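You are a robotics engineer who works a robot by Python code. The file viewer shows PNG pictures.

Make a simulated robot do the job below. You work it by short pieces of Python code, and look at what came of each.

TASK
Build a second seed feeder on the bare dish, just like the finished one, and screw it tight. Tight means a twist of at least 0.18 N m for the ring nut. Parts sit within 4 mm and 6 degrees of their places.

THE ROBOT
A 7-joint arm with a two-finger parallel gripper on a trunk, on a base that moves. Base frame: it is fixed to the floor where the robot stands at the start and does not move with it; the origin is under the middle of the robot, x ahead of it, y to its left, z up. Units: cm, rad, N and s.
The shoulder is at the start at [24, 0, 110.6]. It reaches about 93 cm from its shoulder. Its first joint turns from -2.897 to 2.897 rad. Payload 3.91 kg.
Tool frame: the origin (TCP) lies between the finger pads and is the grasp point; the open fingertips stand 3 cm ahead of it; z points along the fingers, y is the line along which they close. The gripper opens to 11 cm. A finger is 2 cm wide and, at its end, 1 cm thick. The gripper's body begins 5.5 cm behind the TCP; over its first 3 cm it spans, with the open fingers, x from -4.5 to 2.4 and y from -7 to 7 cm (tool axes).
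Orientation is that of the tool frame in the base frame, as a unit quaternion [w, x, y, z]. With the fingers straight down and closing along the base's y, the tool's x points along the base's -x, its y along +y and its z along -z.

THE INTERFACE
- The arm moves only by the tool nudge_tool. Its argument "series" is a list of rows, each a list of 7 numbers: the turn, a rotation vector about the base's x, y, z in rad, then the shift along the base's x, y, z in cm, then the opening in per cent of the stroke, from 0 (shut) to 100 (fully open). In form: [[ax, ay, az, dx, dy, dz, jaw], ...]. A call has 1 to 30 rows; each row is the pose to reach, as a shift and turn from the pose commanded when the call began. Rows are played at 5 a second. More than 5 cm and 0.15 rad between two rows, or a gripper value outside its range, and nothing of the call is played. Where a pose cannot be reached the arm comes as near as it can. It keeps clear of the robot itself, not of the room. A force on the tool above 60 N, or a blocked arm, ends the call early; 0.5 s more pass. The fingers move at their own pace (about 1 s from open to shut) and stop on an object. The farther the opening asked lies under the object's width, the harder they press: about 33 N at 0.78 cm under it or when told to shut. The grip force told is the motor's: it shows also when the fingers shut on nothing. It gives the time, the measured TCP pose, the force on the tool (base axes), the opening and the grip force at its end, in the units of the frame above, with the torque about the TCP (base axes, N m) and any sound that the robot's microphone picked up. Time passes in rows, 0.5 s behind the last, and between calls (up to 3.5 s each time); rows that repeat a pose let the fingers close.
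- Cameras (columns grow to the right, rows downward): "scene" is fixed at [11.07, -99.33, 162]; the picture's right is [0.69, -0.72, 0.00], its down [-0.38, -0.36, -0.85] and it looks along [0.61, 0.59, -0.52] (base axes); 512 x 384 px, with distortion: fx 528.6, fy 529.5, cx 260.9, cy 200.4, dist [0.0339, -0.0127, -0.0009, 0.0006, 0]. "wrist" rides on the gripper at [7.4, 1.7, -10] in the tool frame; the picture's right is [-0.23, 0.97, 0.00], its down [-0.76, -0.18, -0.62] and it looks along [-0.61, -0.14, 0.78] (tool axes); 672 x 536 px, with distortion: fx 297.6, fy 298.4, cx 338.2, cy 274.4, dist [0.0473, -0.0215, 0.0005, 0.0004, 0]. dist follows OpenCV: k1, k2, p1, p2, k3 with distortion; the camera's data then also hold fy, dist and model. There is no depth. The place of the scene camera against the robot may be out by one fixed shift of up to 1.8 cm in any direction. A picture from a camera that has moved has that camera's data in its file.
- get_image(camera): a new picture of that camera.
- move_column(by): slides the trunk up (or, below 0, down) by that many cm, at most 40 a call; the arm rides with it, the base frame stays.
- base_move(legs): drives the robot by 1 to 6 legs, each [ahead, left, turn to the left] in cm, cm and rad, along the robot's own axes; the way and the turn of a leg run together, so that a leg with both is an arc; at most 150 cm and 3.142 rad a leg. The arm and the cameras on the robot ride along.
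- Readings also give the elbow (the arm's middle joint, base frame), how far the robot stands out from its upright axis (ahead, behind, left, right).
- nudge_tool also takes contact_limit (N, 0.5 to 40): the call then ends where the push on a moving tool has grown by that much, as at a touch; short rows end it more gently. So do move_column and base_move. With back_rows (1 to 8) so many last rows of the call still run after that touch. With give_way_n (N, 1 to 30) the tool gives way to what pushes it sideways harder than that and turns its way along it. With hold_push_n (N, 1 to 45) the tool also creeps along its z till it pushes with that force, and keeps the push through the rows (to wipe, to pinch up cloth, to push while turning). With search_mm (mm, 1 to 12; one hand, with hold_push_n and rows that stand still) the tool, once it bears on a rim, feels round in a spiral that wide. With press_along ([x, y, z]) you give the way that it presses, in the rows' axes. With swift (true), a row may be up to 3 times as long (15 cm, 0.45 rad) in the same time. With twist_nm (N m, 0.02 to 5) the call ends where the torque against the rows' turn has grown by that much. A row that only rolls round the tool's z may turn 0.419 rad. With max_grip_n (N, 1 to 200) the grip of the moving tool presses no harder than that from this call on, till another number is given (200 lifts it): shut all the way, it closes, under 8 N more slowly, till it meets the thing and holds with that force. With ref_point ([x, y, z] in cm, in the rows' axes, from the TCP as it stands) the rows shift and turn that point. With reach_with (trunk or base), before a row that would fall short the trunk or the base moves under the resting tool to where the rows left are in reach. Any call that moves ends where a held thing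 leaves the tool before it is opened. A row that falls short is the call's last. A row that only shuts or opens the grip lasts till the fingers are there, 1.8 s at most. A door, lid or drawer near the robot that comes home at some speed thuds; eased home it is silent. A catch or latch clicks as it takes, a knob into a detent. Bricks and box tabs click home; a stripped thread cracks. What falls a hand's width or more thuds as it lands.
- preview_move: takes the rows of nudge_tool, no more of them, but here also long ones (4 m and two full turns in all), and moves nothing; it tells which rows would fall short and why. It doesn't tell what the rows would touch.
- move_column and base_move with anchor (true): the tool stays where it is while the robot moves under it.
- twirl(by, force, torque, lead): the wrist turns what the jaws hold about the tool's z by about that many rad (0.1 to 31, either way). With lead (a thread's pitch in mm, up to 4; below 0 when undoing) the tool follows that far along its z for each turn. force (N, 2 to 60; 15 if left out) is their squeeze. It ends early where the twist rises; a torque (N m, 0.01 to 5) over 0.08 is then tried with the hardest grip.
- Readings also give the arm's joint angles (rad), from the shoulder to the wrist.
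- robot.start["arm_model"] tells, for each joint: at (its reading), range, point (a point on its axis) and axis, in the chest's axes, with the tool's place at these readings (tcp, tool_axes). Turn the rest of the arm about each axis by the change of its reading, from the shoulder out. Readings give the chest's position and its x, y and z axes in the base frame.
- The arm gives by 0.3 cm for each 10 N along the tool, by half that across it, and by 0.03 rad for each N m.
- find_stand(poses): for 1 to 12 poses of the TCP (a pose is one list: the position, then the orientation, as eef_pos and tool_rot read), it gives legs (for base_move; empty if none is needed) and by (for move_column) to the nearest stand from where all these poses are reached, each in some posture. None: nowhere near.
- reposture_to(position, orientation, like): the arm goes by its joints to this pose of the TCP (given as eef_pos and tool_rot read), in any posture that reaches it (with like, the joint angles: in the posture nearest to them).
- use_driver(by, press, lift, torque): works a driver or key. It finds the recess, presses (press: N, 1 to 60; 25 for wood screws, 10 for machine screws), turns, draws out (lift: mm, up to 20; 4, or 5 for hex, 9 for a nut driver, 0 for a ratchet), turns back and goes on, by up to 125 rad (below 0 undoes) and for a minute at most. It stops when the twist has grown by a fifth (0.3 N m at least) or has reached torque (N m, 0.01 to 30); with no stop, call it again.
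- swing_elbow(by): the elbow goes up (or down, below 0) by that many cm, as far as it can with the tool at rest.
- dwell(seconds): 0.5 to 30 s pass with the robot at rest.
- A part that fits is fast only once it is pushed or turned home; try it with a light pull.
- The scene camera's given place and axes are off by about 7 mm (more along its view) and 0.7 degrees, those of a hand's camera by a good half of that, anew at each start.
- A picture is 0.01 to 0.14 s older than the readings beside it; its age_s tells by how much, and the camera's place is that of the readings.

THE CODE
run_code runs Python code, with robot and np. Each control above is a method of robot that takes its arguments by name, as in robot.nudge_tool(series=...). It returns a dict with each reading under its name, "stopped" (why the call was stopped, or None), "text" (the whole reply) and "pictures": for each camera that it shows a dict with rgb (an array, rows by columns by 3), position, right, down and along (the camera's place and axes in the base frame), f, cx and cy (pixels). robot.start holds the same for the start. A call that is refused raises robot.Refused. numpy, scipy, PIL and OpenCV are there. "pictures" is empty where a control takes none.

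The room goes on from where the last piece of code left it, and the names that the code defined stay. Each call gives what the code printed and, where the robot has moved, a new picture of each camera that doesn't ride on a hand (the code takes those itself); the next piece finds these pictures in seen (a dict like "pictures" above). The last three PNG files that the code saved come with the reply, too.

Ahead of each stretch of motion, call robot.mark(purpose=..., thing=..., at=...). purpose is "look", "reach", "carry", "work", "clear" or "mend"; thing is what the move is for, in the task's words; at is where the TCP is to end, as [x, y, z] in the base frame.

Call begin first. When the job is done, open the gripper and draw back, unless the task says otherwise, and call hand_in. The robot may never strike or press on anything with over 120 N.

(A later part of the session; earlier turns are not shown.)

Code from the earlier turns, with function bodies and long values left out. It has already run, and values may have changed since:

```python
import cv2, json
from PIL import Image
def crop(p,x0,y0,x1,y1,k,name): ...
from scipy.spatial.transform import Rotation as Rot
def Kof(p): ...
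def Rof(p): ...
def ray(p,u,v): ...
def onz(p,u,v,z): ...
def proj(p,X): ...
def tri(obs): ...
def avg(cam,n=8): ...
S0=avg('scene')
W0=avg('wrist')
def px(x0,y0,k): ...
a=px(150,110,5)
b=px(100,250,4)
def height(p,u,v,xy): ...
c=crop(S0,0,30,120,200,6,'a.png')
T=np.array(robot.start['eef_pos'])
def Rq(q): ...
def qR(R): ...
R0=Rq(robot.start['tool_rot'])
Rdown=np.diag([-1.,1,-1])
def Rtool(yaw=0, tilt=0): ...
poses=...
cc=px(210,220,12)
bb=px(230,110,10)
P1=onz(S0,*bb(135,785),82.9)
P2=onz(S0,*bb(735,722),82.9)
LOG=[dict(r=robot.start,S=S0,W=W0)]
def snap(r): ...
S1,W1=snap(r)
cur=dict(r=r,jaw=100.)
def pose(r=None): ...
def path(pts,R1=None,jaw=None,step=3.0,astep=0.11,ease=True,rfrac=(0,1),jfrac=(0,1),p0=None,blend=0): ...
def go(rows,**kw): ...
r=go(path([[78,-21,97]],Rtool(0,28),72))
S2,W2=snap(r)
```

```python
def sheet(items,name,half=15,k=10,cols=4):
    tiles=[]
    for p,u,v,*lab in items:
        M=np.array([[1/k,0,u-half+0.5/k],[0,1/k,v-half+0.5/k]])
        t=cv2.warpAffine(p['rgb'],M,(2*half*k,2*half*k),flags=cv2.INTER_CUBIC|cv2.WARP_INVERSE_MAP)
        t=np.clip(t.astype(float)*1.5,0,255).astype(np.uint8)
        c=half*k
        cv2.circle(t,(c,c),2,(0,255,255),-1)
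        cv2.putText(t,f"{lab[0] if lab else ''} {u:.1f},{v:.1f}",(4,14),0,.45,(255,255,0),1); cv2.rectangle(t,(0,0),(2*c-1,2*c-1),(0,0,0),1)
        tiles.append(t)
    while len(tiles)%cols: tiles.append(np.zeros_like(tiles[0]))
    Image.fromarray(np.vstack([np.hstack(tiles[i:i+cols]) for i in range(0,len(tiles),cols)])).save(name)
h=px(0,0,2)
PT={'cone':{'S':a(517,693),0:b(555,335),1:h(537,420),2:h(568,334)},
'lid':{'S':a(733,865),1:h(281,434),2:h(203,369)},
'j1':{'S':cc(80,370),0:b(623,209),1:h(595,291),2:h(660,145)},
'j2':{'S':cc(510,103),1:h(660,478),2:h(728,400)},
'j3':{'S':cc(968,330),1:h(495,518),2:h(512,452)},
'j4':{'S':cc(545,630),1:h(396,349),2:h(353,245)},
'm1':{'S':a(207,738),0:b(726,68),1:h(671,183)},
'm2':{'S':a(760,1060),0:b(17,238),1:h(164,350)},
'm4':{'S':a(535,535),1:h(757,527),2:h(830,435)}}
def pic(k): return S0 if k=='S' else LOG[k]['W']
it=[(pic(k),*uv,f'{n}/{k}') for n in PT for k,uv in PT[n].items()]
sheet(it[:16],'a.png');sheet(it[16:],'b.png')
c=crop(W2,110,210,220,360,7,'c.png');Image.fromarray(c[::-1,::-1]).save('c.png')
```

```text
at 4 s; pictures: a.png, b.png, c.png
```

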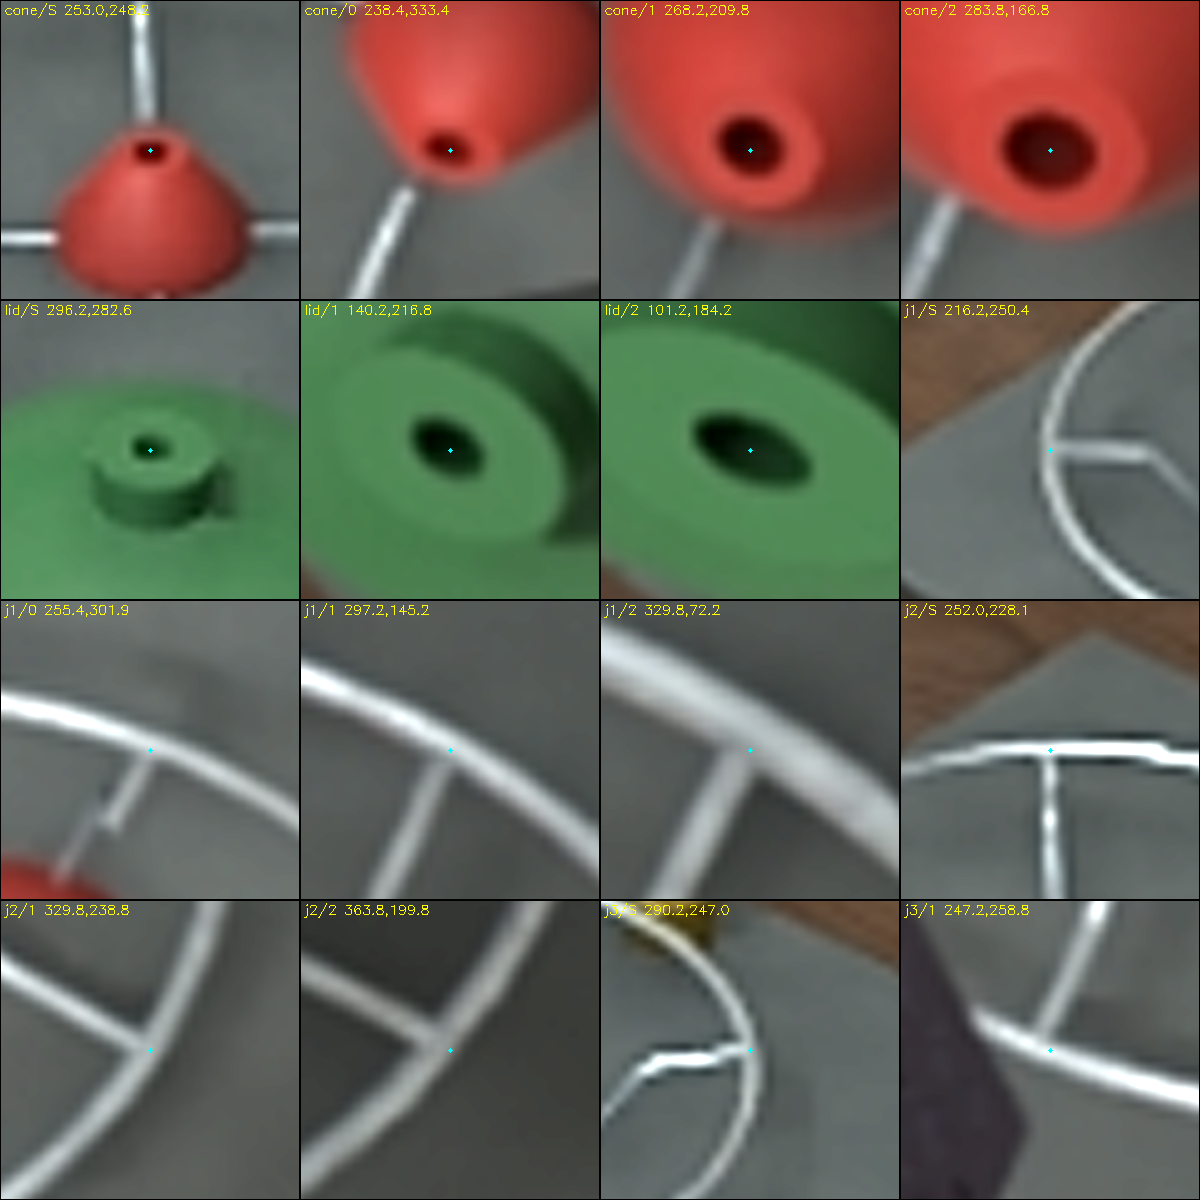

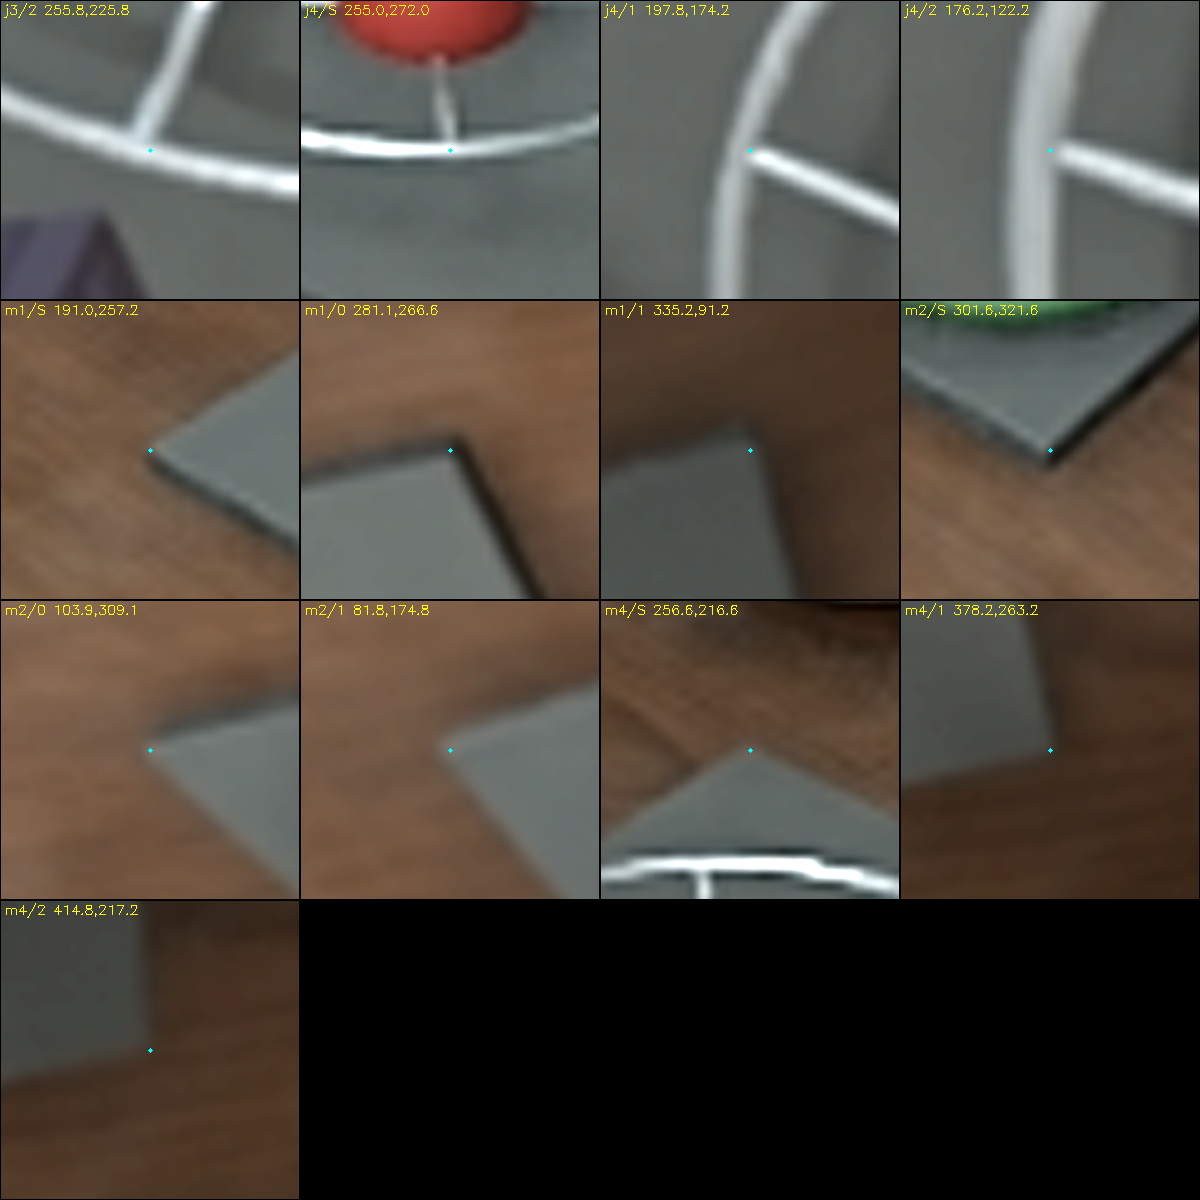

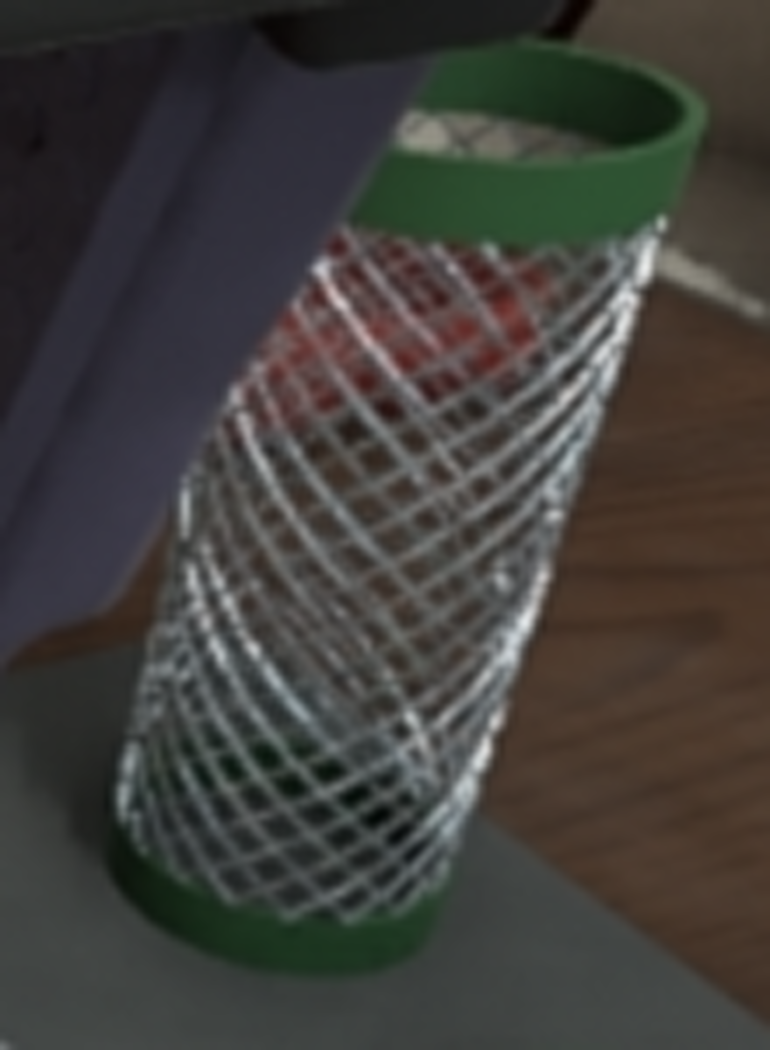

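```python
from scipy.optimize import least_squares
PT={'cone':{'S':(253.1,248.3),0:(238.3,333.5),1:(268.25,209.4),2:(283.7,166.95)},
'lid':{'S':(296.35,282.4),1:(140.1,216.45),2:(101.55,184.4)},
'j1':{'S':(216.1,250.4),0:(255.7,301.6),1:(297.1,144.9),2:(329.7,70.9)},
'j2':{'S':(251.85,228.0),1:(330.0,238.65),2:(363.9,199.1)},
'j3':{'S':(290.1,246.7),1:(245.9,258.1),2:(254.3,225.4)},
'j4':{'S':(255.05,272.0),1:(196.6,173.9),2:(175.0,121.7)},
'm1':{'S':(190.9,257.2),0:(281.2,266.6),1:(335.5,90.1)},
'm2':{'S':(301.3,321.7),0:(103.8,309.1),1:(80.9,174.4)},
'm4':{'S':(256.8,216.2),1:(378.8,263.1),2:(415.0,216.6)}}
def adj(p,d):
    q=dict(p);R=Rof(p);U,_,V=np.linalg.svd(R);R=U@V
    q['position']=np.array(p['position'])+R.T@d[:3]
    R2=Rot.from_rotvec(d[3:6]).as_matrix()@R
    q['right'],q['down'],q['along']=R2;return q
def proj(p,X):
    X=np.atleast_2d(np.array(X,float)); C=(X-np.array(p['position']))@Rof(p).T
    x=C[:,0]/C[:,2];y=C[:,1]/C[:,2];k1,k2,p1,p2,k3=p['dist'];r2=x*x+y*y;f=1+k1*r2+k2*r2*r2
    return np.c_[p['f']*(x*f+2*p1*x*y+p2*(r2+2*x*x))+p['cx'],p['fy']*(y*f+p1*(r2+2*y*y)+2*p2*x*y)+p['cy']]
def BA(PT,sig=0.25):
    names=list(PT);ks=sorted({k for n in PT for k in PT[n] if k!='S'})
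    X0=[tri([(pic(k),*uv) for k,uv in PT[n].items()])[0] for n in names]
    x0=np.r_[np.zeros(12+6*len(ks)),np.ravel(X0)]
    def cams(x):
        C={'S':adj(S0,x[:6])}
        for i,k in enumerate(ks): C[k]=adj(pic(k),x[6:12]+x[12+6*i:18+6*i])
        return C
    def f(x):
        C=cams(x);X=x[12+6*len(ks):].reshape(-1,3);res=[]
        for n,P in zip(names,X):
            for k,uv in PT[n].items(): res+=list((proj(C[k],P)[0]-uv)/sig)
        return np.r_[res,x[:6]/[1,1,1,.012,.012,.012],x[6:12]/[.3,.3,.4,.006,.006,.006],x[12:12+6*len(ks)]/np.tile([.03,.03,.03,.001,.001,.001],len(ks))]
    s=least_squares(f,x0,loss='soft_l1',f_scale=2);sd=np.sqrt(np.diag(np.linalg.inv(s.jac.T@s.jac)))
    print('cost',s.cost,'scene',s.x[:6],sd[:6],'\nwrist',s.x[6:12],sd[6:12]);print(s.x[12:12+6*len(ks)].reshape(-1,6))
    o=12+6*len(ks)
    for i,n in enumerate(names): print(n,s.x[o+3*i:o+3*i+3],sd[o+3*i:o+3*i+3])
    return s.x[:6],s.x[6:12],cams(s.x),dict(zip(names,s.x[o:].reshape(-1,3)))
np.set_printoptions(precision=4,suppress=True,linewidth=150)
dS,dW,CAM,XP=BA(PT)
for L in LOG:
    P,R=pose(L['r']);print(R.T@(L['W']['position']-P),(Rof(L['W'])@R).ravel())
```

```text
cost 14.703048888076943 scene [-0.0226  0.6898 -0.1326 -0.0032  0.0016 -0.0039] [0.6239 0.6676 0.5973 0.0052 0.0045 0.0049] 
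wrist [ 0.0068 -0.2516  0.2982  0.0008  0.011   0.0032] [0.2882 0.2222 0.221  0.0035 0.0031 0.0033]
[[ 0.003   0.0012 -0.0064  0.0001  0.0006 -0.0003]
 [-0.0276 -0.0031  0.002   0.      0.0005  0.0002]
 [ 0.0239 -0.0004  0.0059 -0.0001 -0.0009  0.0002]]
cone [ 85.5384 -24.6977  83.3406] [0.2354 0.3209 0.2332]
lid [ 82.5156 -41.3059  83.9133] [0.2368 0.3239 0.2447]
j1 [ 78.8197 -18.4625  83.1735] [0.2423 0.3208 0.2268]
j2 [ 91.9349 -17.8909  83.1528] [0.2297 0.3279 0.2547]
j3 [ 92.2116 -30.9618  83.356 ] [0.2333 0.3234 0.2478]
j4 [ 79.2486 -31.4305  83.3001] [0.2398 0.3198 0.2341]
m1 [ 75.0064 -12.9845  80.1659] [0.2576 0.3314 0.24  ]
m2 [ 76.6412 -47.8336  80.4447] [0.2536 0.3302 0.2705]
m4 [ 99.9879 -11.7912  80.2411] [0.2437 0.3451 0.2971]
[ 7.34    1.69   -9.9753] [-0.2271  0.9739 -0.002  -0.7601 -0.1785 -0.6248 -0.6089 -0.1405  0.7808]
[  7.2837   1.7455 -10.0955] [-0.2272  0.9739 -0.0014 -0.7598 -0.178  -0.6254 -0.6092 -0.141   0.7804]
[ 7.3596  1.7179 -9.922 ] [-0.2292  0.9734 -0.0006 -0.7613 -0.1797 -0.623  -0.6065 -0.1423  0.7822]
at 4 s; pictures: none, as the robot has not moved
```

```python
TC=np.mean([pose(L['r'])[1].T@(L['W']['position']-pose(L['r'])[0]) for L in LOG],0)
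RC=np.mean([Rof(L['W'])@pose(L['r'])[1] for L in LOG],0);U,_,V=np.linalg.svd(RC);RC=U@V
WT=dict(W0);WT['position']=TC;WT['right'],WT['down'],WT['along']=RC
it=[]
for k in (1,2):
    w_=LOG[k]['r']['width']
    for sy in (-1,1):
        for sx in (1,-1):
            it.append((LOG[k]['W'],*proj(adj(WT,dW),[sx,sy*w_/2,3])[0],f'{k} {sx} {sy}'))
sheet(it,'a.png',half=25,k=6)
c=crop(W2,150,210,290,370,6,'b.png');Image.fromarray(np.clip(c*2.,0,255).astype(np.uint8)).save('b.png')
c=crop(W1,440,170,620,320,6,'c.png');Image.fromarray(np.clip(c*2.,0,255).astype(np.uint8)).save('c.png')
```

```text
at 4 s; pictures: a.png, b.png, c.png
```

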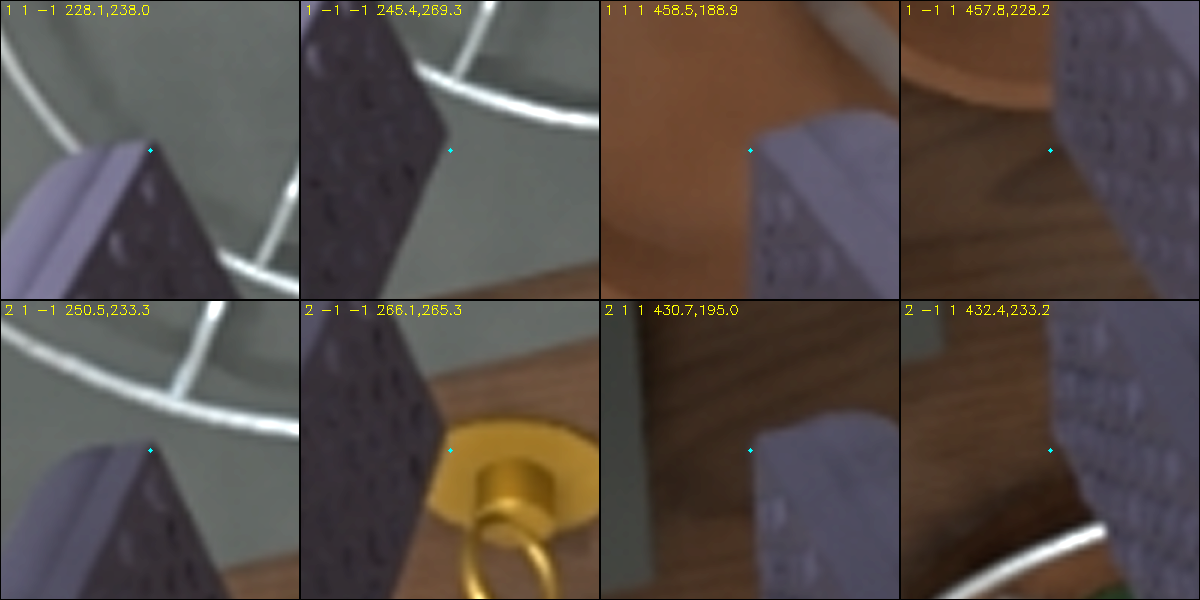

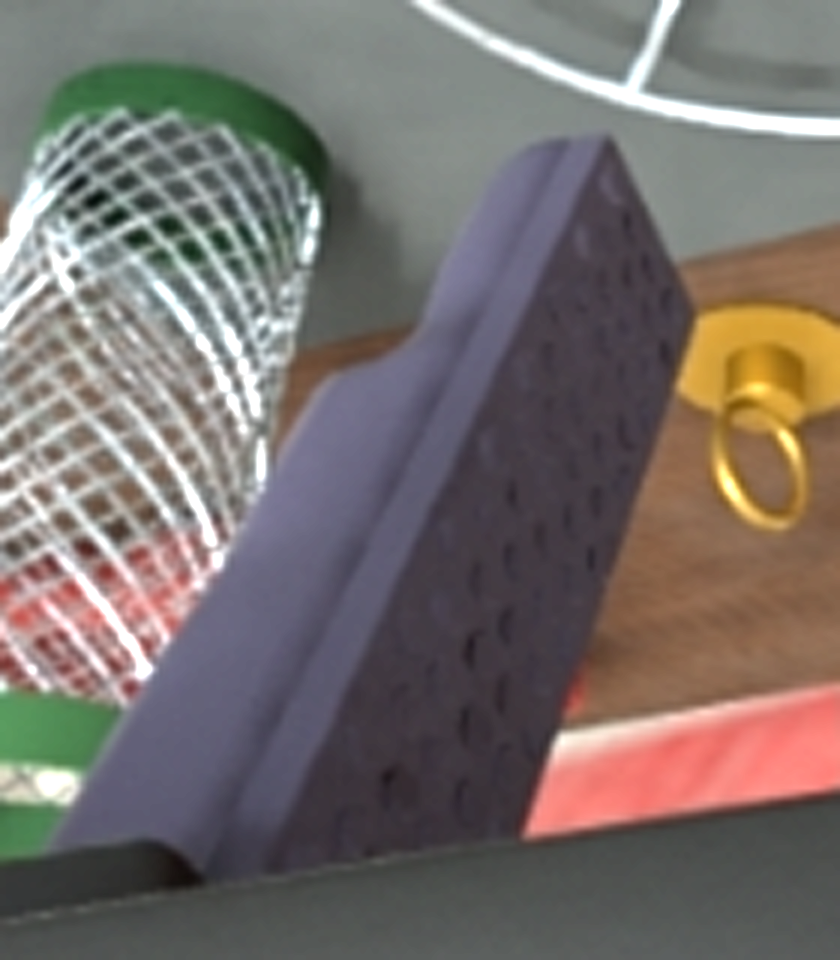

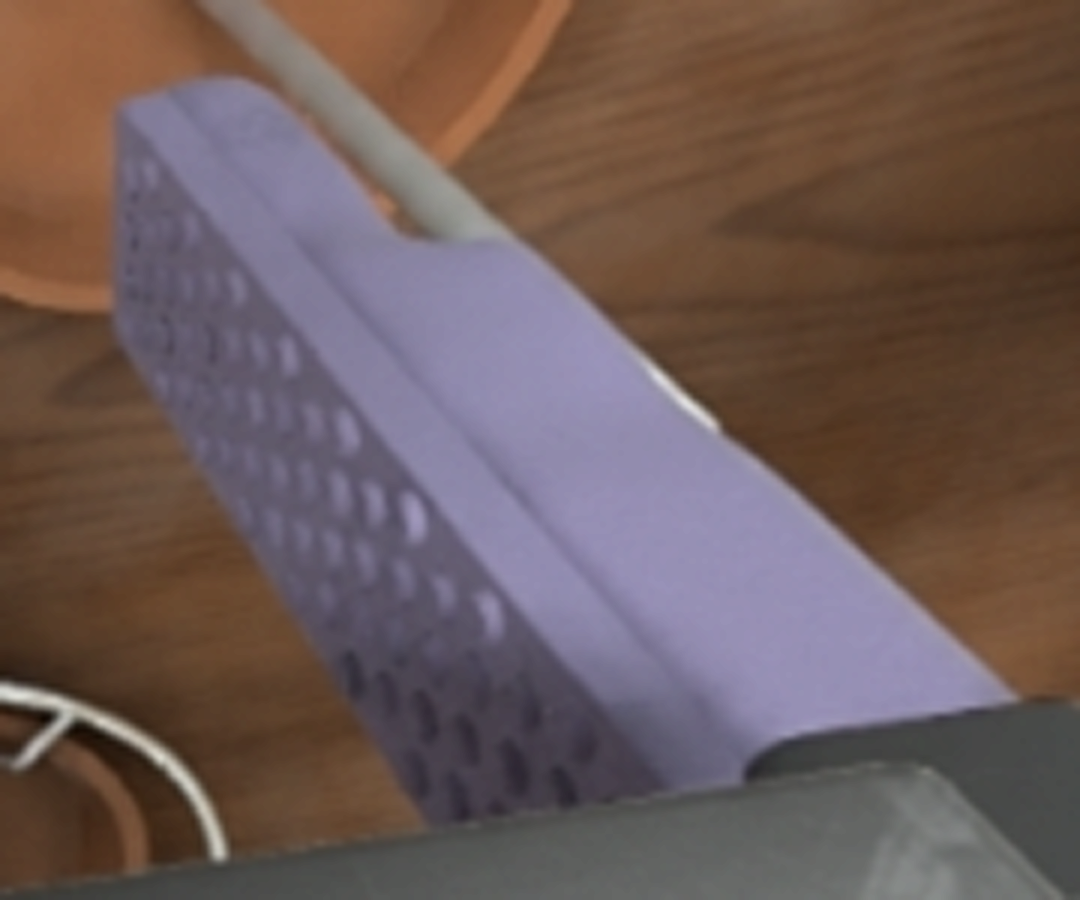

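```python
FP=[(10.98,1,-1,228.9,236.0),(10.98,-1,-1,245.1,266.5),(10.98,1,1,459.0,186.6),(10.98,-1,1,458.1,223.8),
(8.62,1,-1,251.3,231.1),(8.62,-1,-1,265.6,262.0),(8.62,1,1,431.4,192.7),(8.62,-1,1,432.7,229.5)]
LEV=[('j1','j2'),('j1','j3'),('j1','j4'),('m1','m2'),('m1','m4')]
def BA(PT,sig=0.25):
    names=list(PT);ks=sorted({k for n in PT for k in PT[n] if k!='S'})
    X0=[tri([(pic(k),*uv) for k,uv in PT[n].items()])[0] for n in names]
    o=12+6*len(ks)
    x0=np.r_[np.zeros(o),np.ravel(X0),np.zeros(3)]
    def cams(x):
        C={'S':adj(S0,x[:6])}
        for i,k in enumerate(ks): C[k]=adj(pic(k),x[6:12]+x[12+6*i:18+6*i])
        return C
    def f(x):
        C=cams(x);X=x[o:-3].reshape(-1,3);res=[];D=dict(zip(names,X))
        for n,P in zip(names,X):
            for k,uv in PT[n].items(): res+=list((proj(C[k],P)[0]-uv)/sig)
        wt=adj(WT,x[6:12]);g=x[-3:]
        for w_,sx,sy,u,v in FP: res+=list((proj(wt,[sx*(0.95+g[0]),sy*(w_/2+g[1]),3+g[2]])[0]-[u,v])/0.6)
        for n1,n2 in LEV: res.append((D[n1][2]-D[n2][2])/0.02)
        return np.r_[res,g/0.05,x[:6]/[1,1,1,.012,.012,.012],x[6:12]/[.3,.3,.4,.006,.006,.006],x[12:o]/np.tile([.04,.04,.04,.001,.001,.001],len(ks))]
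    s=least_squares(f,x0,loss='soft_l1',f_scale=2);sd=np.sqrt(np.diag(np.linalg.inv(s.jac.T@s.jac)))
    print('cost',s.cost,'scene',s.x[:6],sd[:6],'\nwrist',s.x[6:12],sd[6:12],s.x[-3:]);print(s.x[12:o].reshape(-1,6))
    for i,n in enumerate(names): print(n,s.x[o+3*i:o+3*i+3],sd[o+3*i:o+3*i+3])
    return s.x[:6],s.x[6:12],cams(s.x),dict(zip(names,s.x[o:-3].reshape(-1,3)))
dS,dW,CAM,XP=BA(PT)
def circ(c,r,n=120):
    t=np.linspace(0,2*np.pi,n,endpoint=False);return np.c_[c[0]+r*np.cos(t),c[1]+r*np.sin(t),np.full(n,c[2])]
def over(p,curves,box,k,name=None,gain=1.4,flip=False):
    x0,y0,x1,y1=box
    c=cv2.resize(np.ascontiguousarray(p['rgb'][y0:y1,x0:x1]),None,fx=k,fy=k,interpolation=cv2.INTER_CUBIC)
    c=np.clip(c*gain,0,255).astype(np.uint8)
    cols=[(0,255,255),(255,255,0),(255,0,255),(0,255,0),(255,255,255),(0,100,255)]
    for i,X in enumerate(curves):
        for u in proj(p,X):
            if abs(u).max()<3000: cv2.circle(c,(int(round((u[0]-x0+.5)*k-.5)),int(round((u[1]-y0+.5)*k-.5))),1,cols[i%6],-1)
    if flip:c=np.ascontiguousarray(c[::-1,::-1])
    if name: Image.fromarray(c).save(name)
    return c
zm=XP['m1'][2];C=XP['cone']
cv=[circ([*C[:2],zm],2.4,60),circ([*C[:2],zm+.8],2.4,60),circ(C,0.9,40),circ(C,.48,20)]
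over(CAM[2],cv,(245,110,325,190),10,'a.png')
over(CAM['S'],cv,(235,238,272,270),22,'b.png')
over(CAM[0],cv,(222,305,262,345),20,'c.png')
```

```text
cost 18.185757361652442 scene [ 0.5886  0.8201 -0.5165 -0.0051  0.0054 -0.009 ] [0.5412 0.4349 0.4946 0.0031 0.0039 0.0034] 
wrist [-0.047  -0.1038  0.2841  0.0004  0.0088  0.0009] [0.0427 0.0583 0.1117 0.0028 0.0025 0.0017] [0.002  0.0106 0.0036]
[[-0.0017  0.0124 -0.0118  0.0004  0.0007 -0.0005]
 [-0.0442 -0.01   -0.0107 -0.0001  0.0002  0.0006]
 [ 0.0466 -0.0115  0.0229 -0.0003 -0.0007 -0.0003]]
cone [ 85.6242 -24.6749  83.4078] [0.1256 0.0816 0.1524]
lid [ 82.6228 -41.3316  83.8844] [0.1265 0.1367 0.146 ]
j1 [ 78.8784 -18.428   83.3141] [0.1061 0.063  0.1426]
j2 [ 91.9745 -17.8583  83.31  ] [0.142  0.0788 0.1435]
j3 [ 92.3637 -30.9768  83.3204] [0.1466 0.1036 0.1434]
j4 [ 79.3425 -31.4259  83.3158] [0.1131 0.0976 0.1432]
m1 [ 75.0705 -12.9411  80.3665] [0.1133 0.0682 0.1575]
m2 [ 76.7407 -47.8655  80.3691] [0.133  0.1551 0.158 ]
m4 [100.0645 -11.7483  80.3669] [0.1893 0.1021 0.1582]
at 4 s; pictures: a.png, b.png, c.png
```

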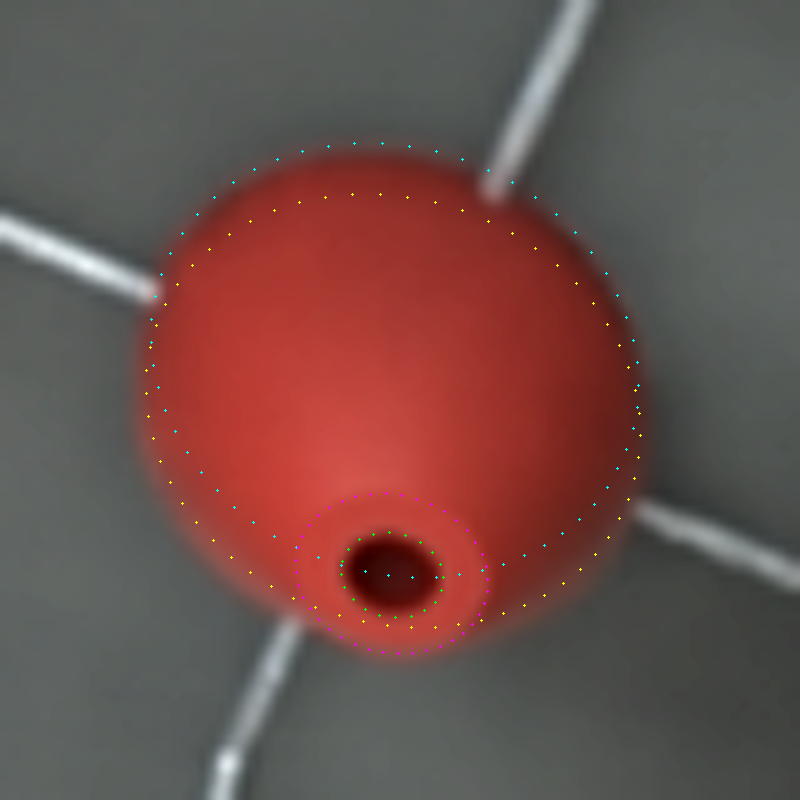

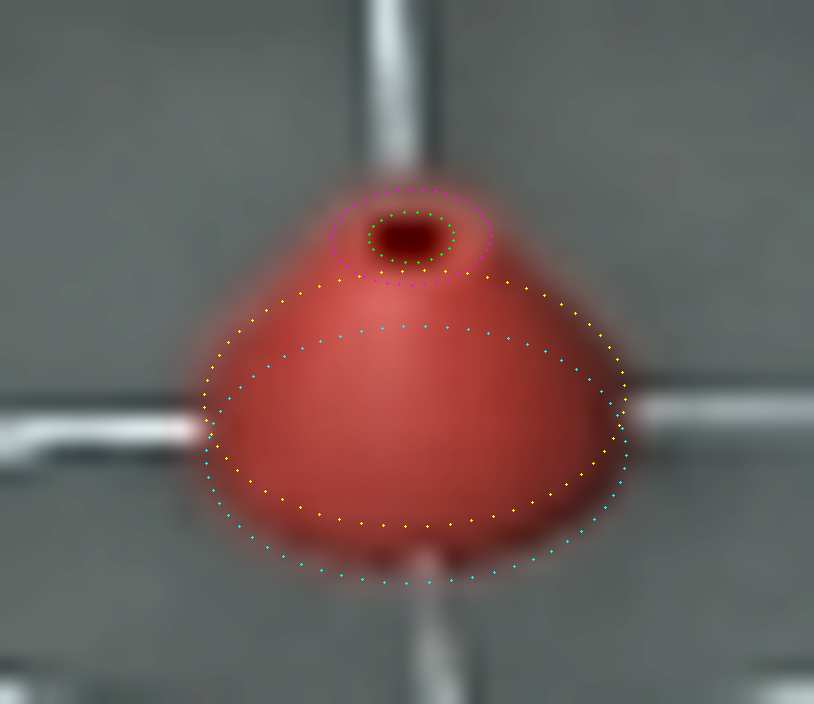

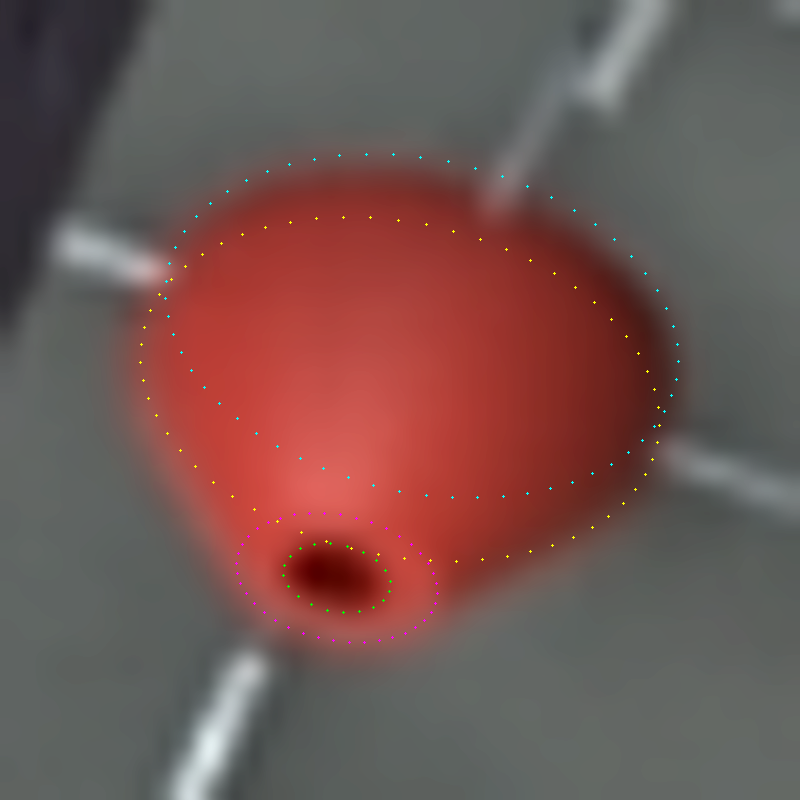

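```python
Rg=Rtool(0,41)
G=np.array([C[0],C[1],zm+0.15])-Rg@np.array([0.95,0,3]);print(G)
rows=path([G+[1.8,0,11],G+[0,0,3]],Rg,62,blend=5)
pv=robot.preview_move(series=rows)['text'];print(pv)
if 'fall short' not in pv:
    robot.mark(purpose='reach',thing='perch ring with cone',at=[float(x) for x in G])
    r=go(rows);S3,W3=snap(r);crop(W3,0,0,672,400,2,'w.png')
```

```text
[ 84.373  -24.6749  83.4039]
every row is in reach
clock: 5.9
eef_pos: [84.22, -24.26, 86.39]
tool_rot: [0.349, 0.001, 0.937, 0.002]
contact_force: [-0.2, -0.4, -0.2]
moment: [0.01, 0.01, 0.01]
width: 6.71
grasp_force: 0.0
joint angles: [-0.831, 1.703, 1.946, 2.541, 2.519, 1.431, 1.25]
elbow: [72.44, 9.72, 114.17]
joints allow a turn about the tool's z of: [2.094, -5.061]
snap 3
at 6 s; pictures: scene, w.png
```

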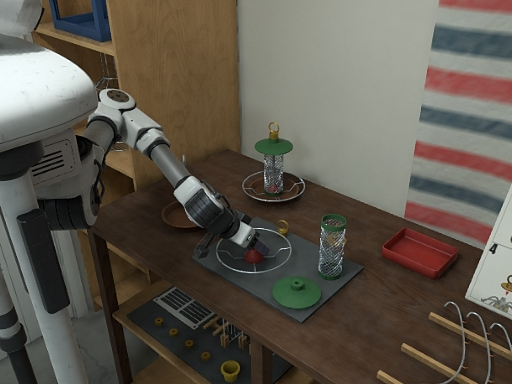

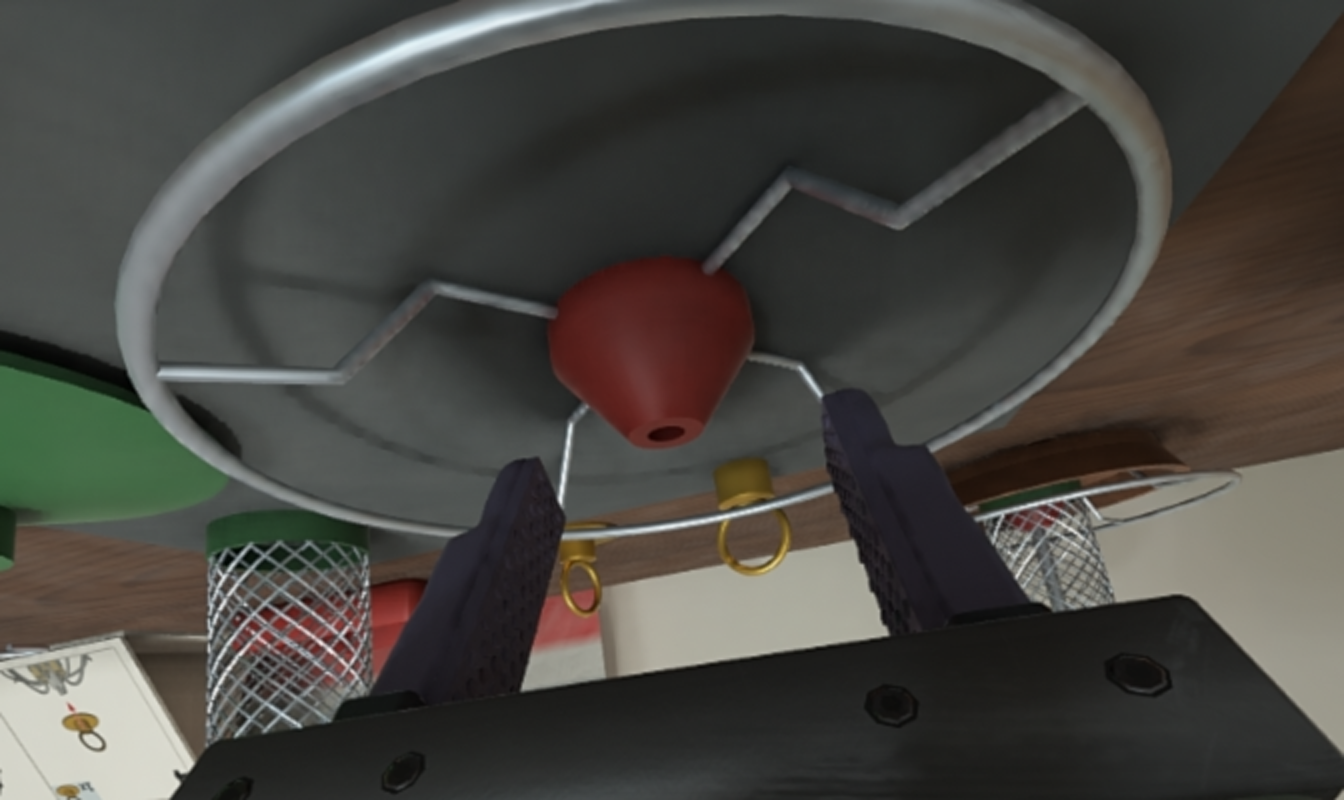

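```python
c3=adj(W3,dW)
it=[(W3,*proj(c3,XP[n])[0],n) for n in ('cone','j1','j4','j3','m4')]
sheet(it,'a.png',half=25,k=8,cols=3)
cv=[circ([*C[:2],zm],2.45,60),circ([*C[:2],zm+.9],2.45,60),circ(C,0.9,40),circ(C,.48,20)]
over(c3,cv,(260,115,390,235),8,'b.png',gain=2)
over(c3,[],(340,205,630,315),4,'c.png',gain=1.6,flip=True)
```

```text
at 6 s; pictures: a.png, b.png, c.png
```

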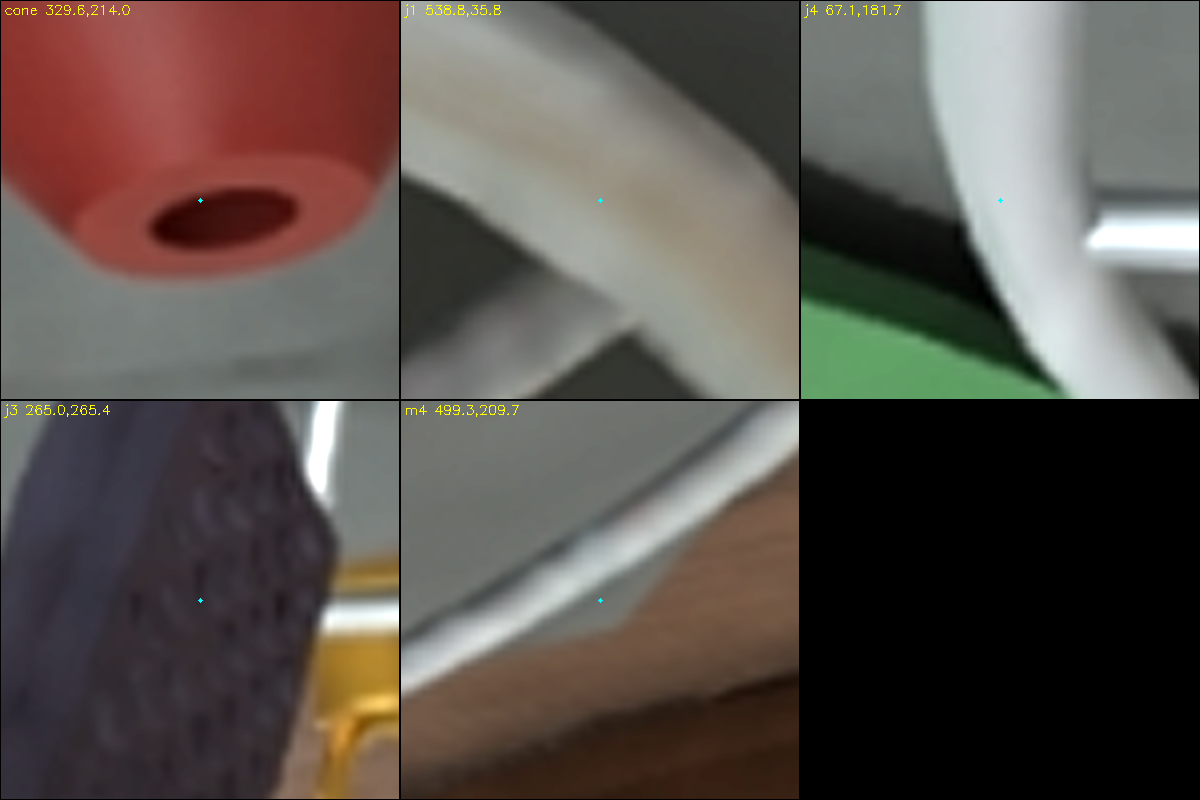

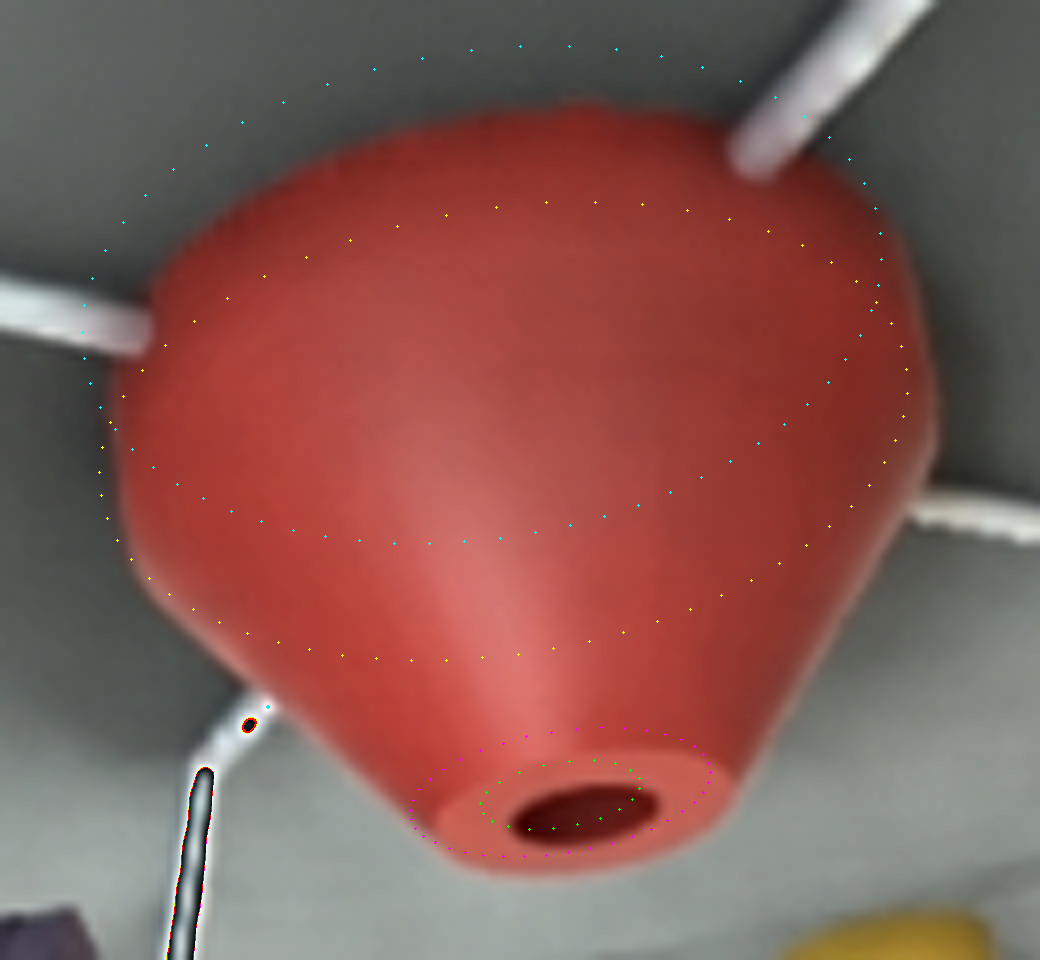

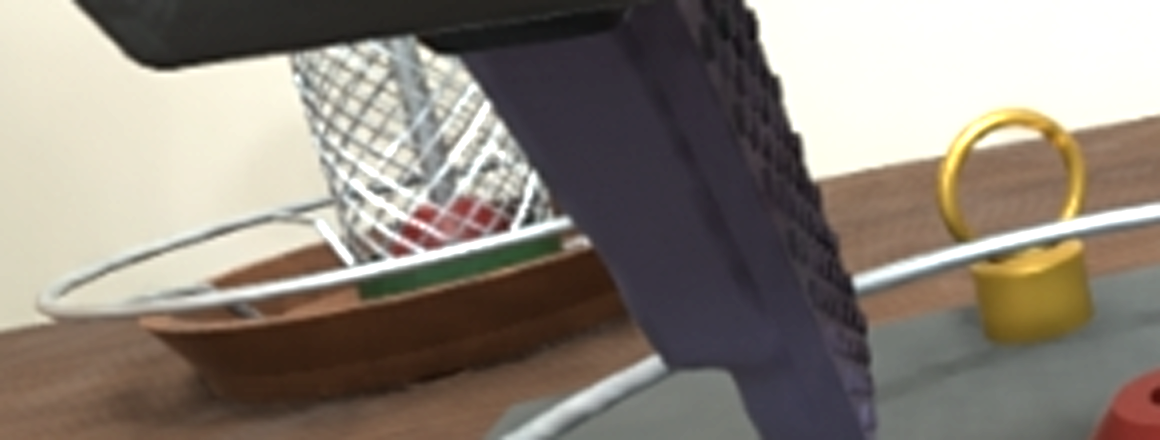

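```python
PT['cone'][3]=(332.7,216.4);PT['j4'][3]=(71.5,185.2);PT['m4'][3]=(501.9,212.8);PT['j1'][3]=(548.2,40.8)
NEW={'k1':{2:h(611,211),3:h(790,176)},'u1':{2:h(629,203),3:h(900,219)},'k4':{1:h(477,369),2:h(467,256),3:h(430,288)},'u4':{1:h(439,367),2:h(420,267),3:h(340,377)},
'k2':{1:h(612,436),2:h(658,339),3:h(801,366),0:b(670,326)},'k3':{2:h(537,371),3:h(571,423),'S':cc(765,440)}}
it=[(pic(k),*uv,f'{n}/{k}') for n in NEW for k,uv in NEW[n].items()]
sheet(it,'a.png',half=12,k=10,cols=5)
print(pose()[1].T@(W3['position']-pose()[0]),(Rof(W3)@pose()[1]).ravel(),RC.ravel())
```

```text
[ 7.2519  1.6668 -9.991 ] [-0.2299  0.9733 -0.0006 -0.762  -0.1803 -0.622  -0.6055 -0.1425  0.783 ] [-0.2278  0.9737 -0.0013 -0.7604 -0.1787 -0.6244 -0.6082 -0.1413  0.7811]
at 6 s; pictures: a.png
```

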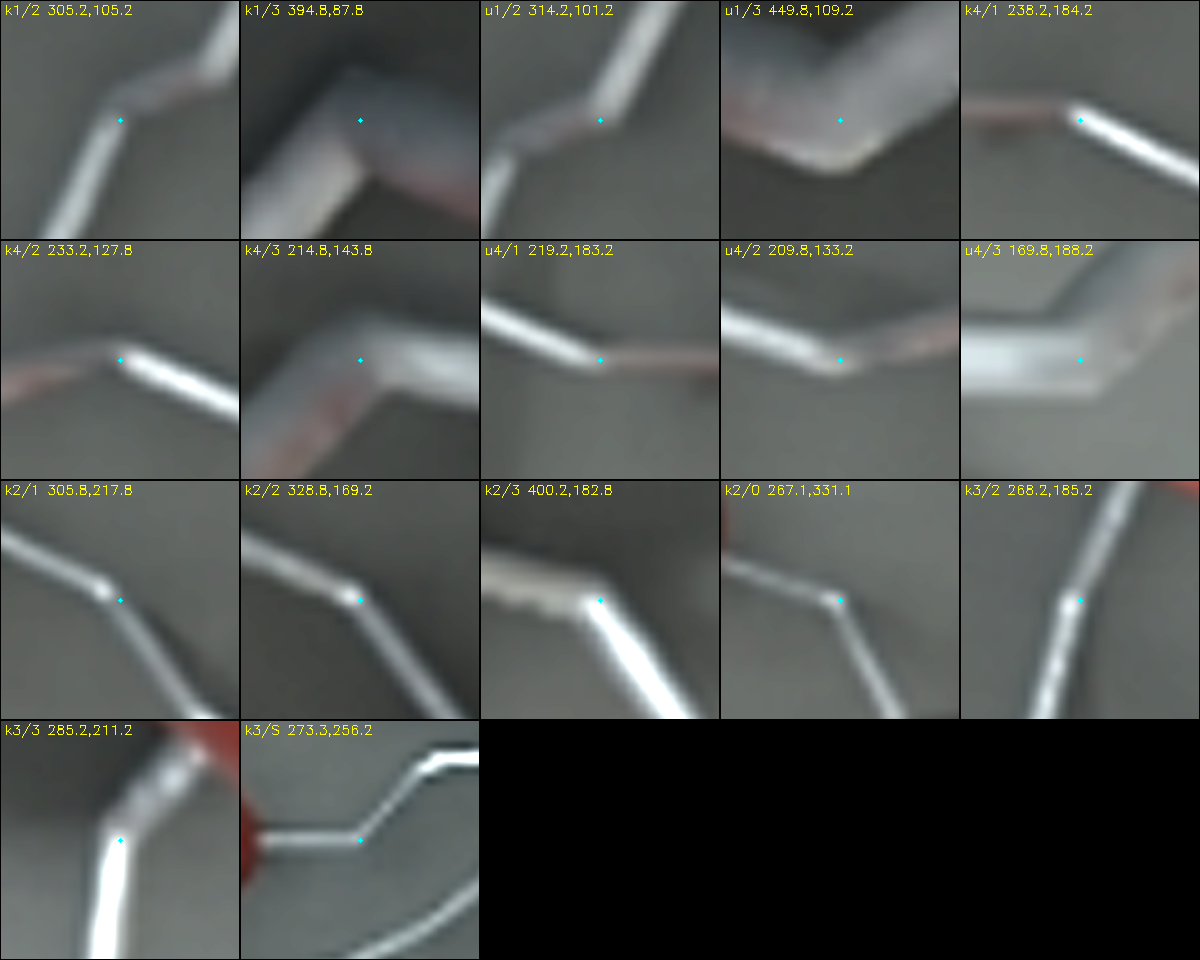

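```python
PT.update({'k1':{2:(305.1,103.7),3:(394.3,87.2)},'u1':{2:(314.9,100.4),3:(449.2,109.6)},'k4':{1:(237.0,183.3),2:(232.7,127.3),3:(215.5,142.8)},'u4':{1:(219.0,183.0),2:(209.6,133.1),3:(169.7,188.1)},
'k2':{1:(305.1,217.3),2:(328.7,169.2),3:(399.3,182.3),0:(266.8,331.2)},'k3':{2:(267.2,185.6),3:(284.8,210.0),'S':(273.25,256.0)}})
LEV+=[('k1','k2'),('k1','k3'),('k1','k4'),('u1','u4')]
def BA(PT,sig=0.3,pp=.04,pr=.001,verbose=True):
    names=list(PT);ks=sorted({k for n in PT for k in PT[n] if k!='S'})
    X0=[tri([(pic(k),*uv) for k,uv in PT[n].items()])[0] for n in names]
    o=12+6*len(ks)
    x0=np.r_[np.zeros(o),np.ravel(X0),np.zeros(3)]
    def cams(x):
        C={'S':adj(S0,x[:6])}
        for i,k in enumerate(ks): C[k]=adj(pic(k),x[6:12]+x[12+6*i:18+6*i])
        return C
    def f(x):
        C=cams(x);X=x[o:-3].reshape(-1,3);res=[];D=dict(zip(names,X))
        for n,P in zip(names,X):
            for k,uv in PT[n].items(): res+=list((proj(C[k],P)[0]-uv)/(sig*(4 if (k==3 and n[0]=='j') else 1)))
        wt=adj(WT,x[6:12]);g=x[-3:]
        for w_,sx,sy,u,v in FP: res+=list((proj(wt,[sx*(0.95+g[0]),sy*(w_/2+g[1]),3+g[2]])[0]-[u,v])/0.6)
        for n1,n2 in LEV: res.append((D[n1][2]-D[n2][2])/0.02)
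        return np.r_[res,g/0.05,x[:6]/[1,1,1,.012,.012,.012],x[6:12]/[.3,.3,.4,.006,.006,.006],x[12:o]/np.tile([pp,pp,pp,pr,pr,pr],len(ks))]
    s=least_squares(f,x0,loss='soft_l1',f_scale=2);sd=np.sqrt(np.diag(np.linalg.inv(s.jac.T@s.jac)))
    print('cost',s.cost,'scene',s.x[:6],sd[:6],'\nwrist',s.x[6:12],sd[6:12],s.x[-3:]);print(s.x[12:o].reshape(-1,6))
    for i,n in enumerate(names):
        if verbose or n in('cone','m1','lid'): print(n,s.x[o+3*i:o+3*i+3],sd[o+3*i:o+3*i+3])
    return s.x[:6],s.x[6:12],cams(s.x),dict(zip(names,s.x[o:-3].reshape(-1,3)))
_=BA(PT,pp=.08,pr=.004,verbose=False)
dS,dW,CAM,XP=BA(PT,pp=.05,pr=.002)
```

```text
cost 18.0290131698711 scene [ 0.6316  0.5969  0.0205 -0.0042  0.0074 -0.0082] [0.5768 0.4753 0.5169 0.0035 0.0044 0.0038] 
wrist [-0.0807 -0.0493  0.2389 -0.0023  0.0066  0.0022] [0.0495 0.0614 0.1155 0.003  0.003  0.0017] [ 0.004   0.0238 -0.0062]
[[-0.0031  0.03   -0.0117  0.0021  0.0024 -0.0004]
 [-0.0576 -0.0203 -0.006  -0.0007  0.0004  0.0014]
 [ 0.0733  0.0091  0.0063 -0.0003 -0.0011 -0.001 ]
 [-0.0089 -0.0263 -0.0028 -0.0019  0.0009  0.0025]]
cone [ 85.4851 -24.56    83.5637] [0.1299 0.0769 0.113 ]
lid [ 82.5278 -41.1256  84.065 ] [0.1406 0.1261 0.1256]
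m1 [ 74.9309 -12.9126  80.6066] [0.1235 0.0731 0.1289]
cost 20.76883751925086 scene [ 0.5888  0.5821  0.0244 -0.0042  0.007  -0.0087] [0.5397 0.4708 0.4665 0.0034 0.004  0.0036] 
wrist [-0.0612 -0.0533  0.2209 -0.0019  0.0078  0.0025] [0.0359 0.0551 0.1076 0.0023 0.0021 0.0016] [ 0.0051  0.0298 -0.0067]
[[-0.0062  0.0245 -0.0112  0.0018  0.0016 -0.0003]
 [-0.0351 -0.018  -0.0022 -0.0008  0.0004  0.0008]
 [ 0.0711  0.0034  0.0045  0.     -0.0015 -0.0014]
 [-0.0201 -0.0156  0.0002 -0.0012  0.0003  0.0017]]
cone [ 85.4768 -24.5603  83.5876] [0.1077 0.0522 0.0853]
lid [ 82.5083 -41.1245  84.093 ] [0.1171 0.0983 0.1025]
j1 [ 78.7428 -18.3575  83.541 ] [0.0985 0.0468 0.0859]
j2 [ 91.7431 -17.7728  83.5374] [0.1194 0.0611 0.0879]
j3 [ 92.1538 -30.8045  83.5437] [0.1258 0.0758 0.0875]
j4 [ 79.2304 -31.2734  83.5414] [0.1045 0.0652 0.0868]
m1 [ 74.93   -12.9053  80.6463] [0.1072 0.0555 0.0987]
m2 [ 76.6524 -47.6371  80.6452] [0.1249 0.1101 0.0994]
m4 [ 99.7335 -11.6937  80.6525] [0.1455 0.0799 0.0985]
k1 [ 81.8064 -21.1956  80.9648] [0.1035 0.0478 0.0896]
u1 [ 80.5836 -20.0338  83.2291] [0.1013 0.0463 0.0855]
k4 [ 82.1322 -28.2369  80.9611] [0.1078 0.0586 0.0907]
u4 [ 80.9243 -29.3824  83.2337] [0.1053 0.0601 0.0856]
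k2 [ 88.9312 -20.8807  80.9634] [0.1163 0.056  0.09  ]
k3 [ 89.1423 -28.0015  80.9654] [0.1245 0.0658 0.0906]
at 6 s; pictures: none, as the robot has not moved
```

```python
def toolpose(cam):
    wt=adj(WT,dW);R=Rof(cam).T@Rof(wt);return np.array(cam['position'])-R@wt['position'],R
P,R=toolpose(CAM[3]);print(P,Rot.from_matrix(R@Rg.T).as_rotvec(),'corner',P+R@[.95,0,3])
zm=XP['m1'][2];C=XP['cone']
cv=[circ([*C[:2],zm],2.4,60),circ([*C[:2],zm+.9],2.4,60),circ(C,0.9,40),circ(C,.45,20)]
over(CAM[3],cv,(260,115,390,235),7,'a.png',gain=1.8)
rb,e=tri([(CAM['S'],*a(195,535)),(CAM[0],*b(1120,213)),(CAM[1],*h(941,326)),(CAM[2],*h(1145,172))]);print(rb,e)
rt=height(CAM['S'],*a(167,228),rb[:2]);print(rt)
def rodc(xy,z0,z1,cam,r=.4,n=30):
    d=np.array(xy)-cam['position'][:2];d/=np.linalg.norm(d);nn=np.array([-d[1],d[0]])
    return np.array([[*(np.array(xy)+s*r*nn),z] for s in(-1,1) for z in np.linspace(z0,z1,n)])
def dishc(cam): return [rodc(rb[:2],rb[2],rt[2],cam),circ([*rb[:2],82.6],7.5),circ([*rb[:2],rt[2]],.4,12),circ(rb,.4,12)]
over(CAM[2],dishc(CAM[2]),(470,0,672,220),5,'b.png',gain=1.8)
over(CAM['S'],dishc(CAM['S']),(155,148,225,235),12,'c.png',gain=1.5)
```

```text
[ 84.2606 -24.345   86.3615] [ 0.0043  0.0071 -0.0019] corner [ 85.4914 -24.3348  83.4654]
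[86.3854  1.783  80.9646] [np.float64(0.1358279683970868), np.float64(0.11654498098145467), np.float64(0.11459813669296136), np.float64(0.10146121927588493)]
[ 86.3785   1.7882 100.0021]
at 6 s; pictures: a.png, b.png, c.png
```

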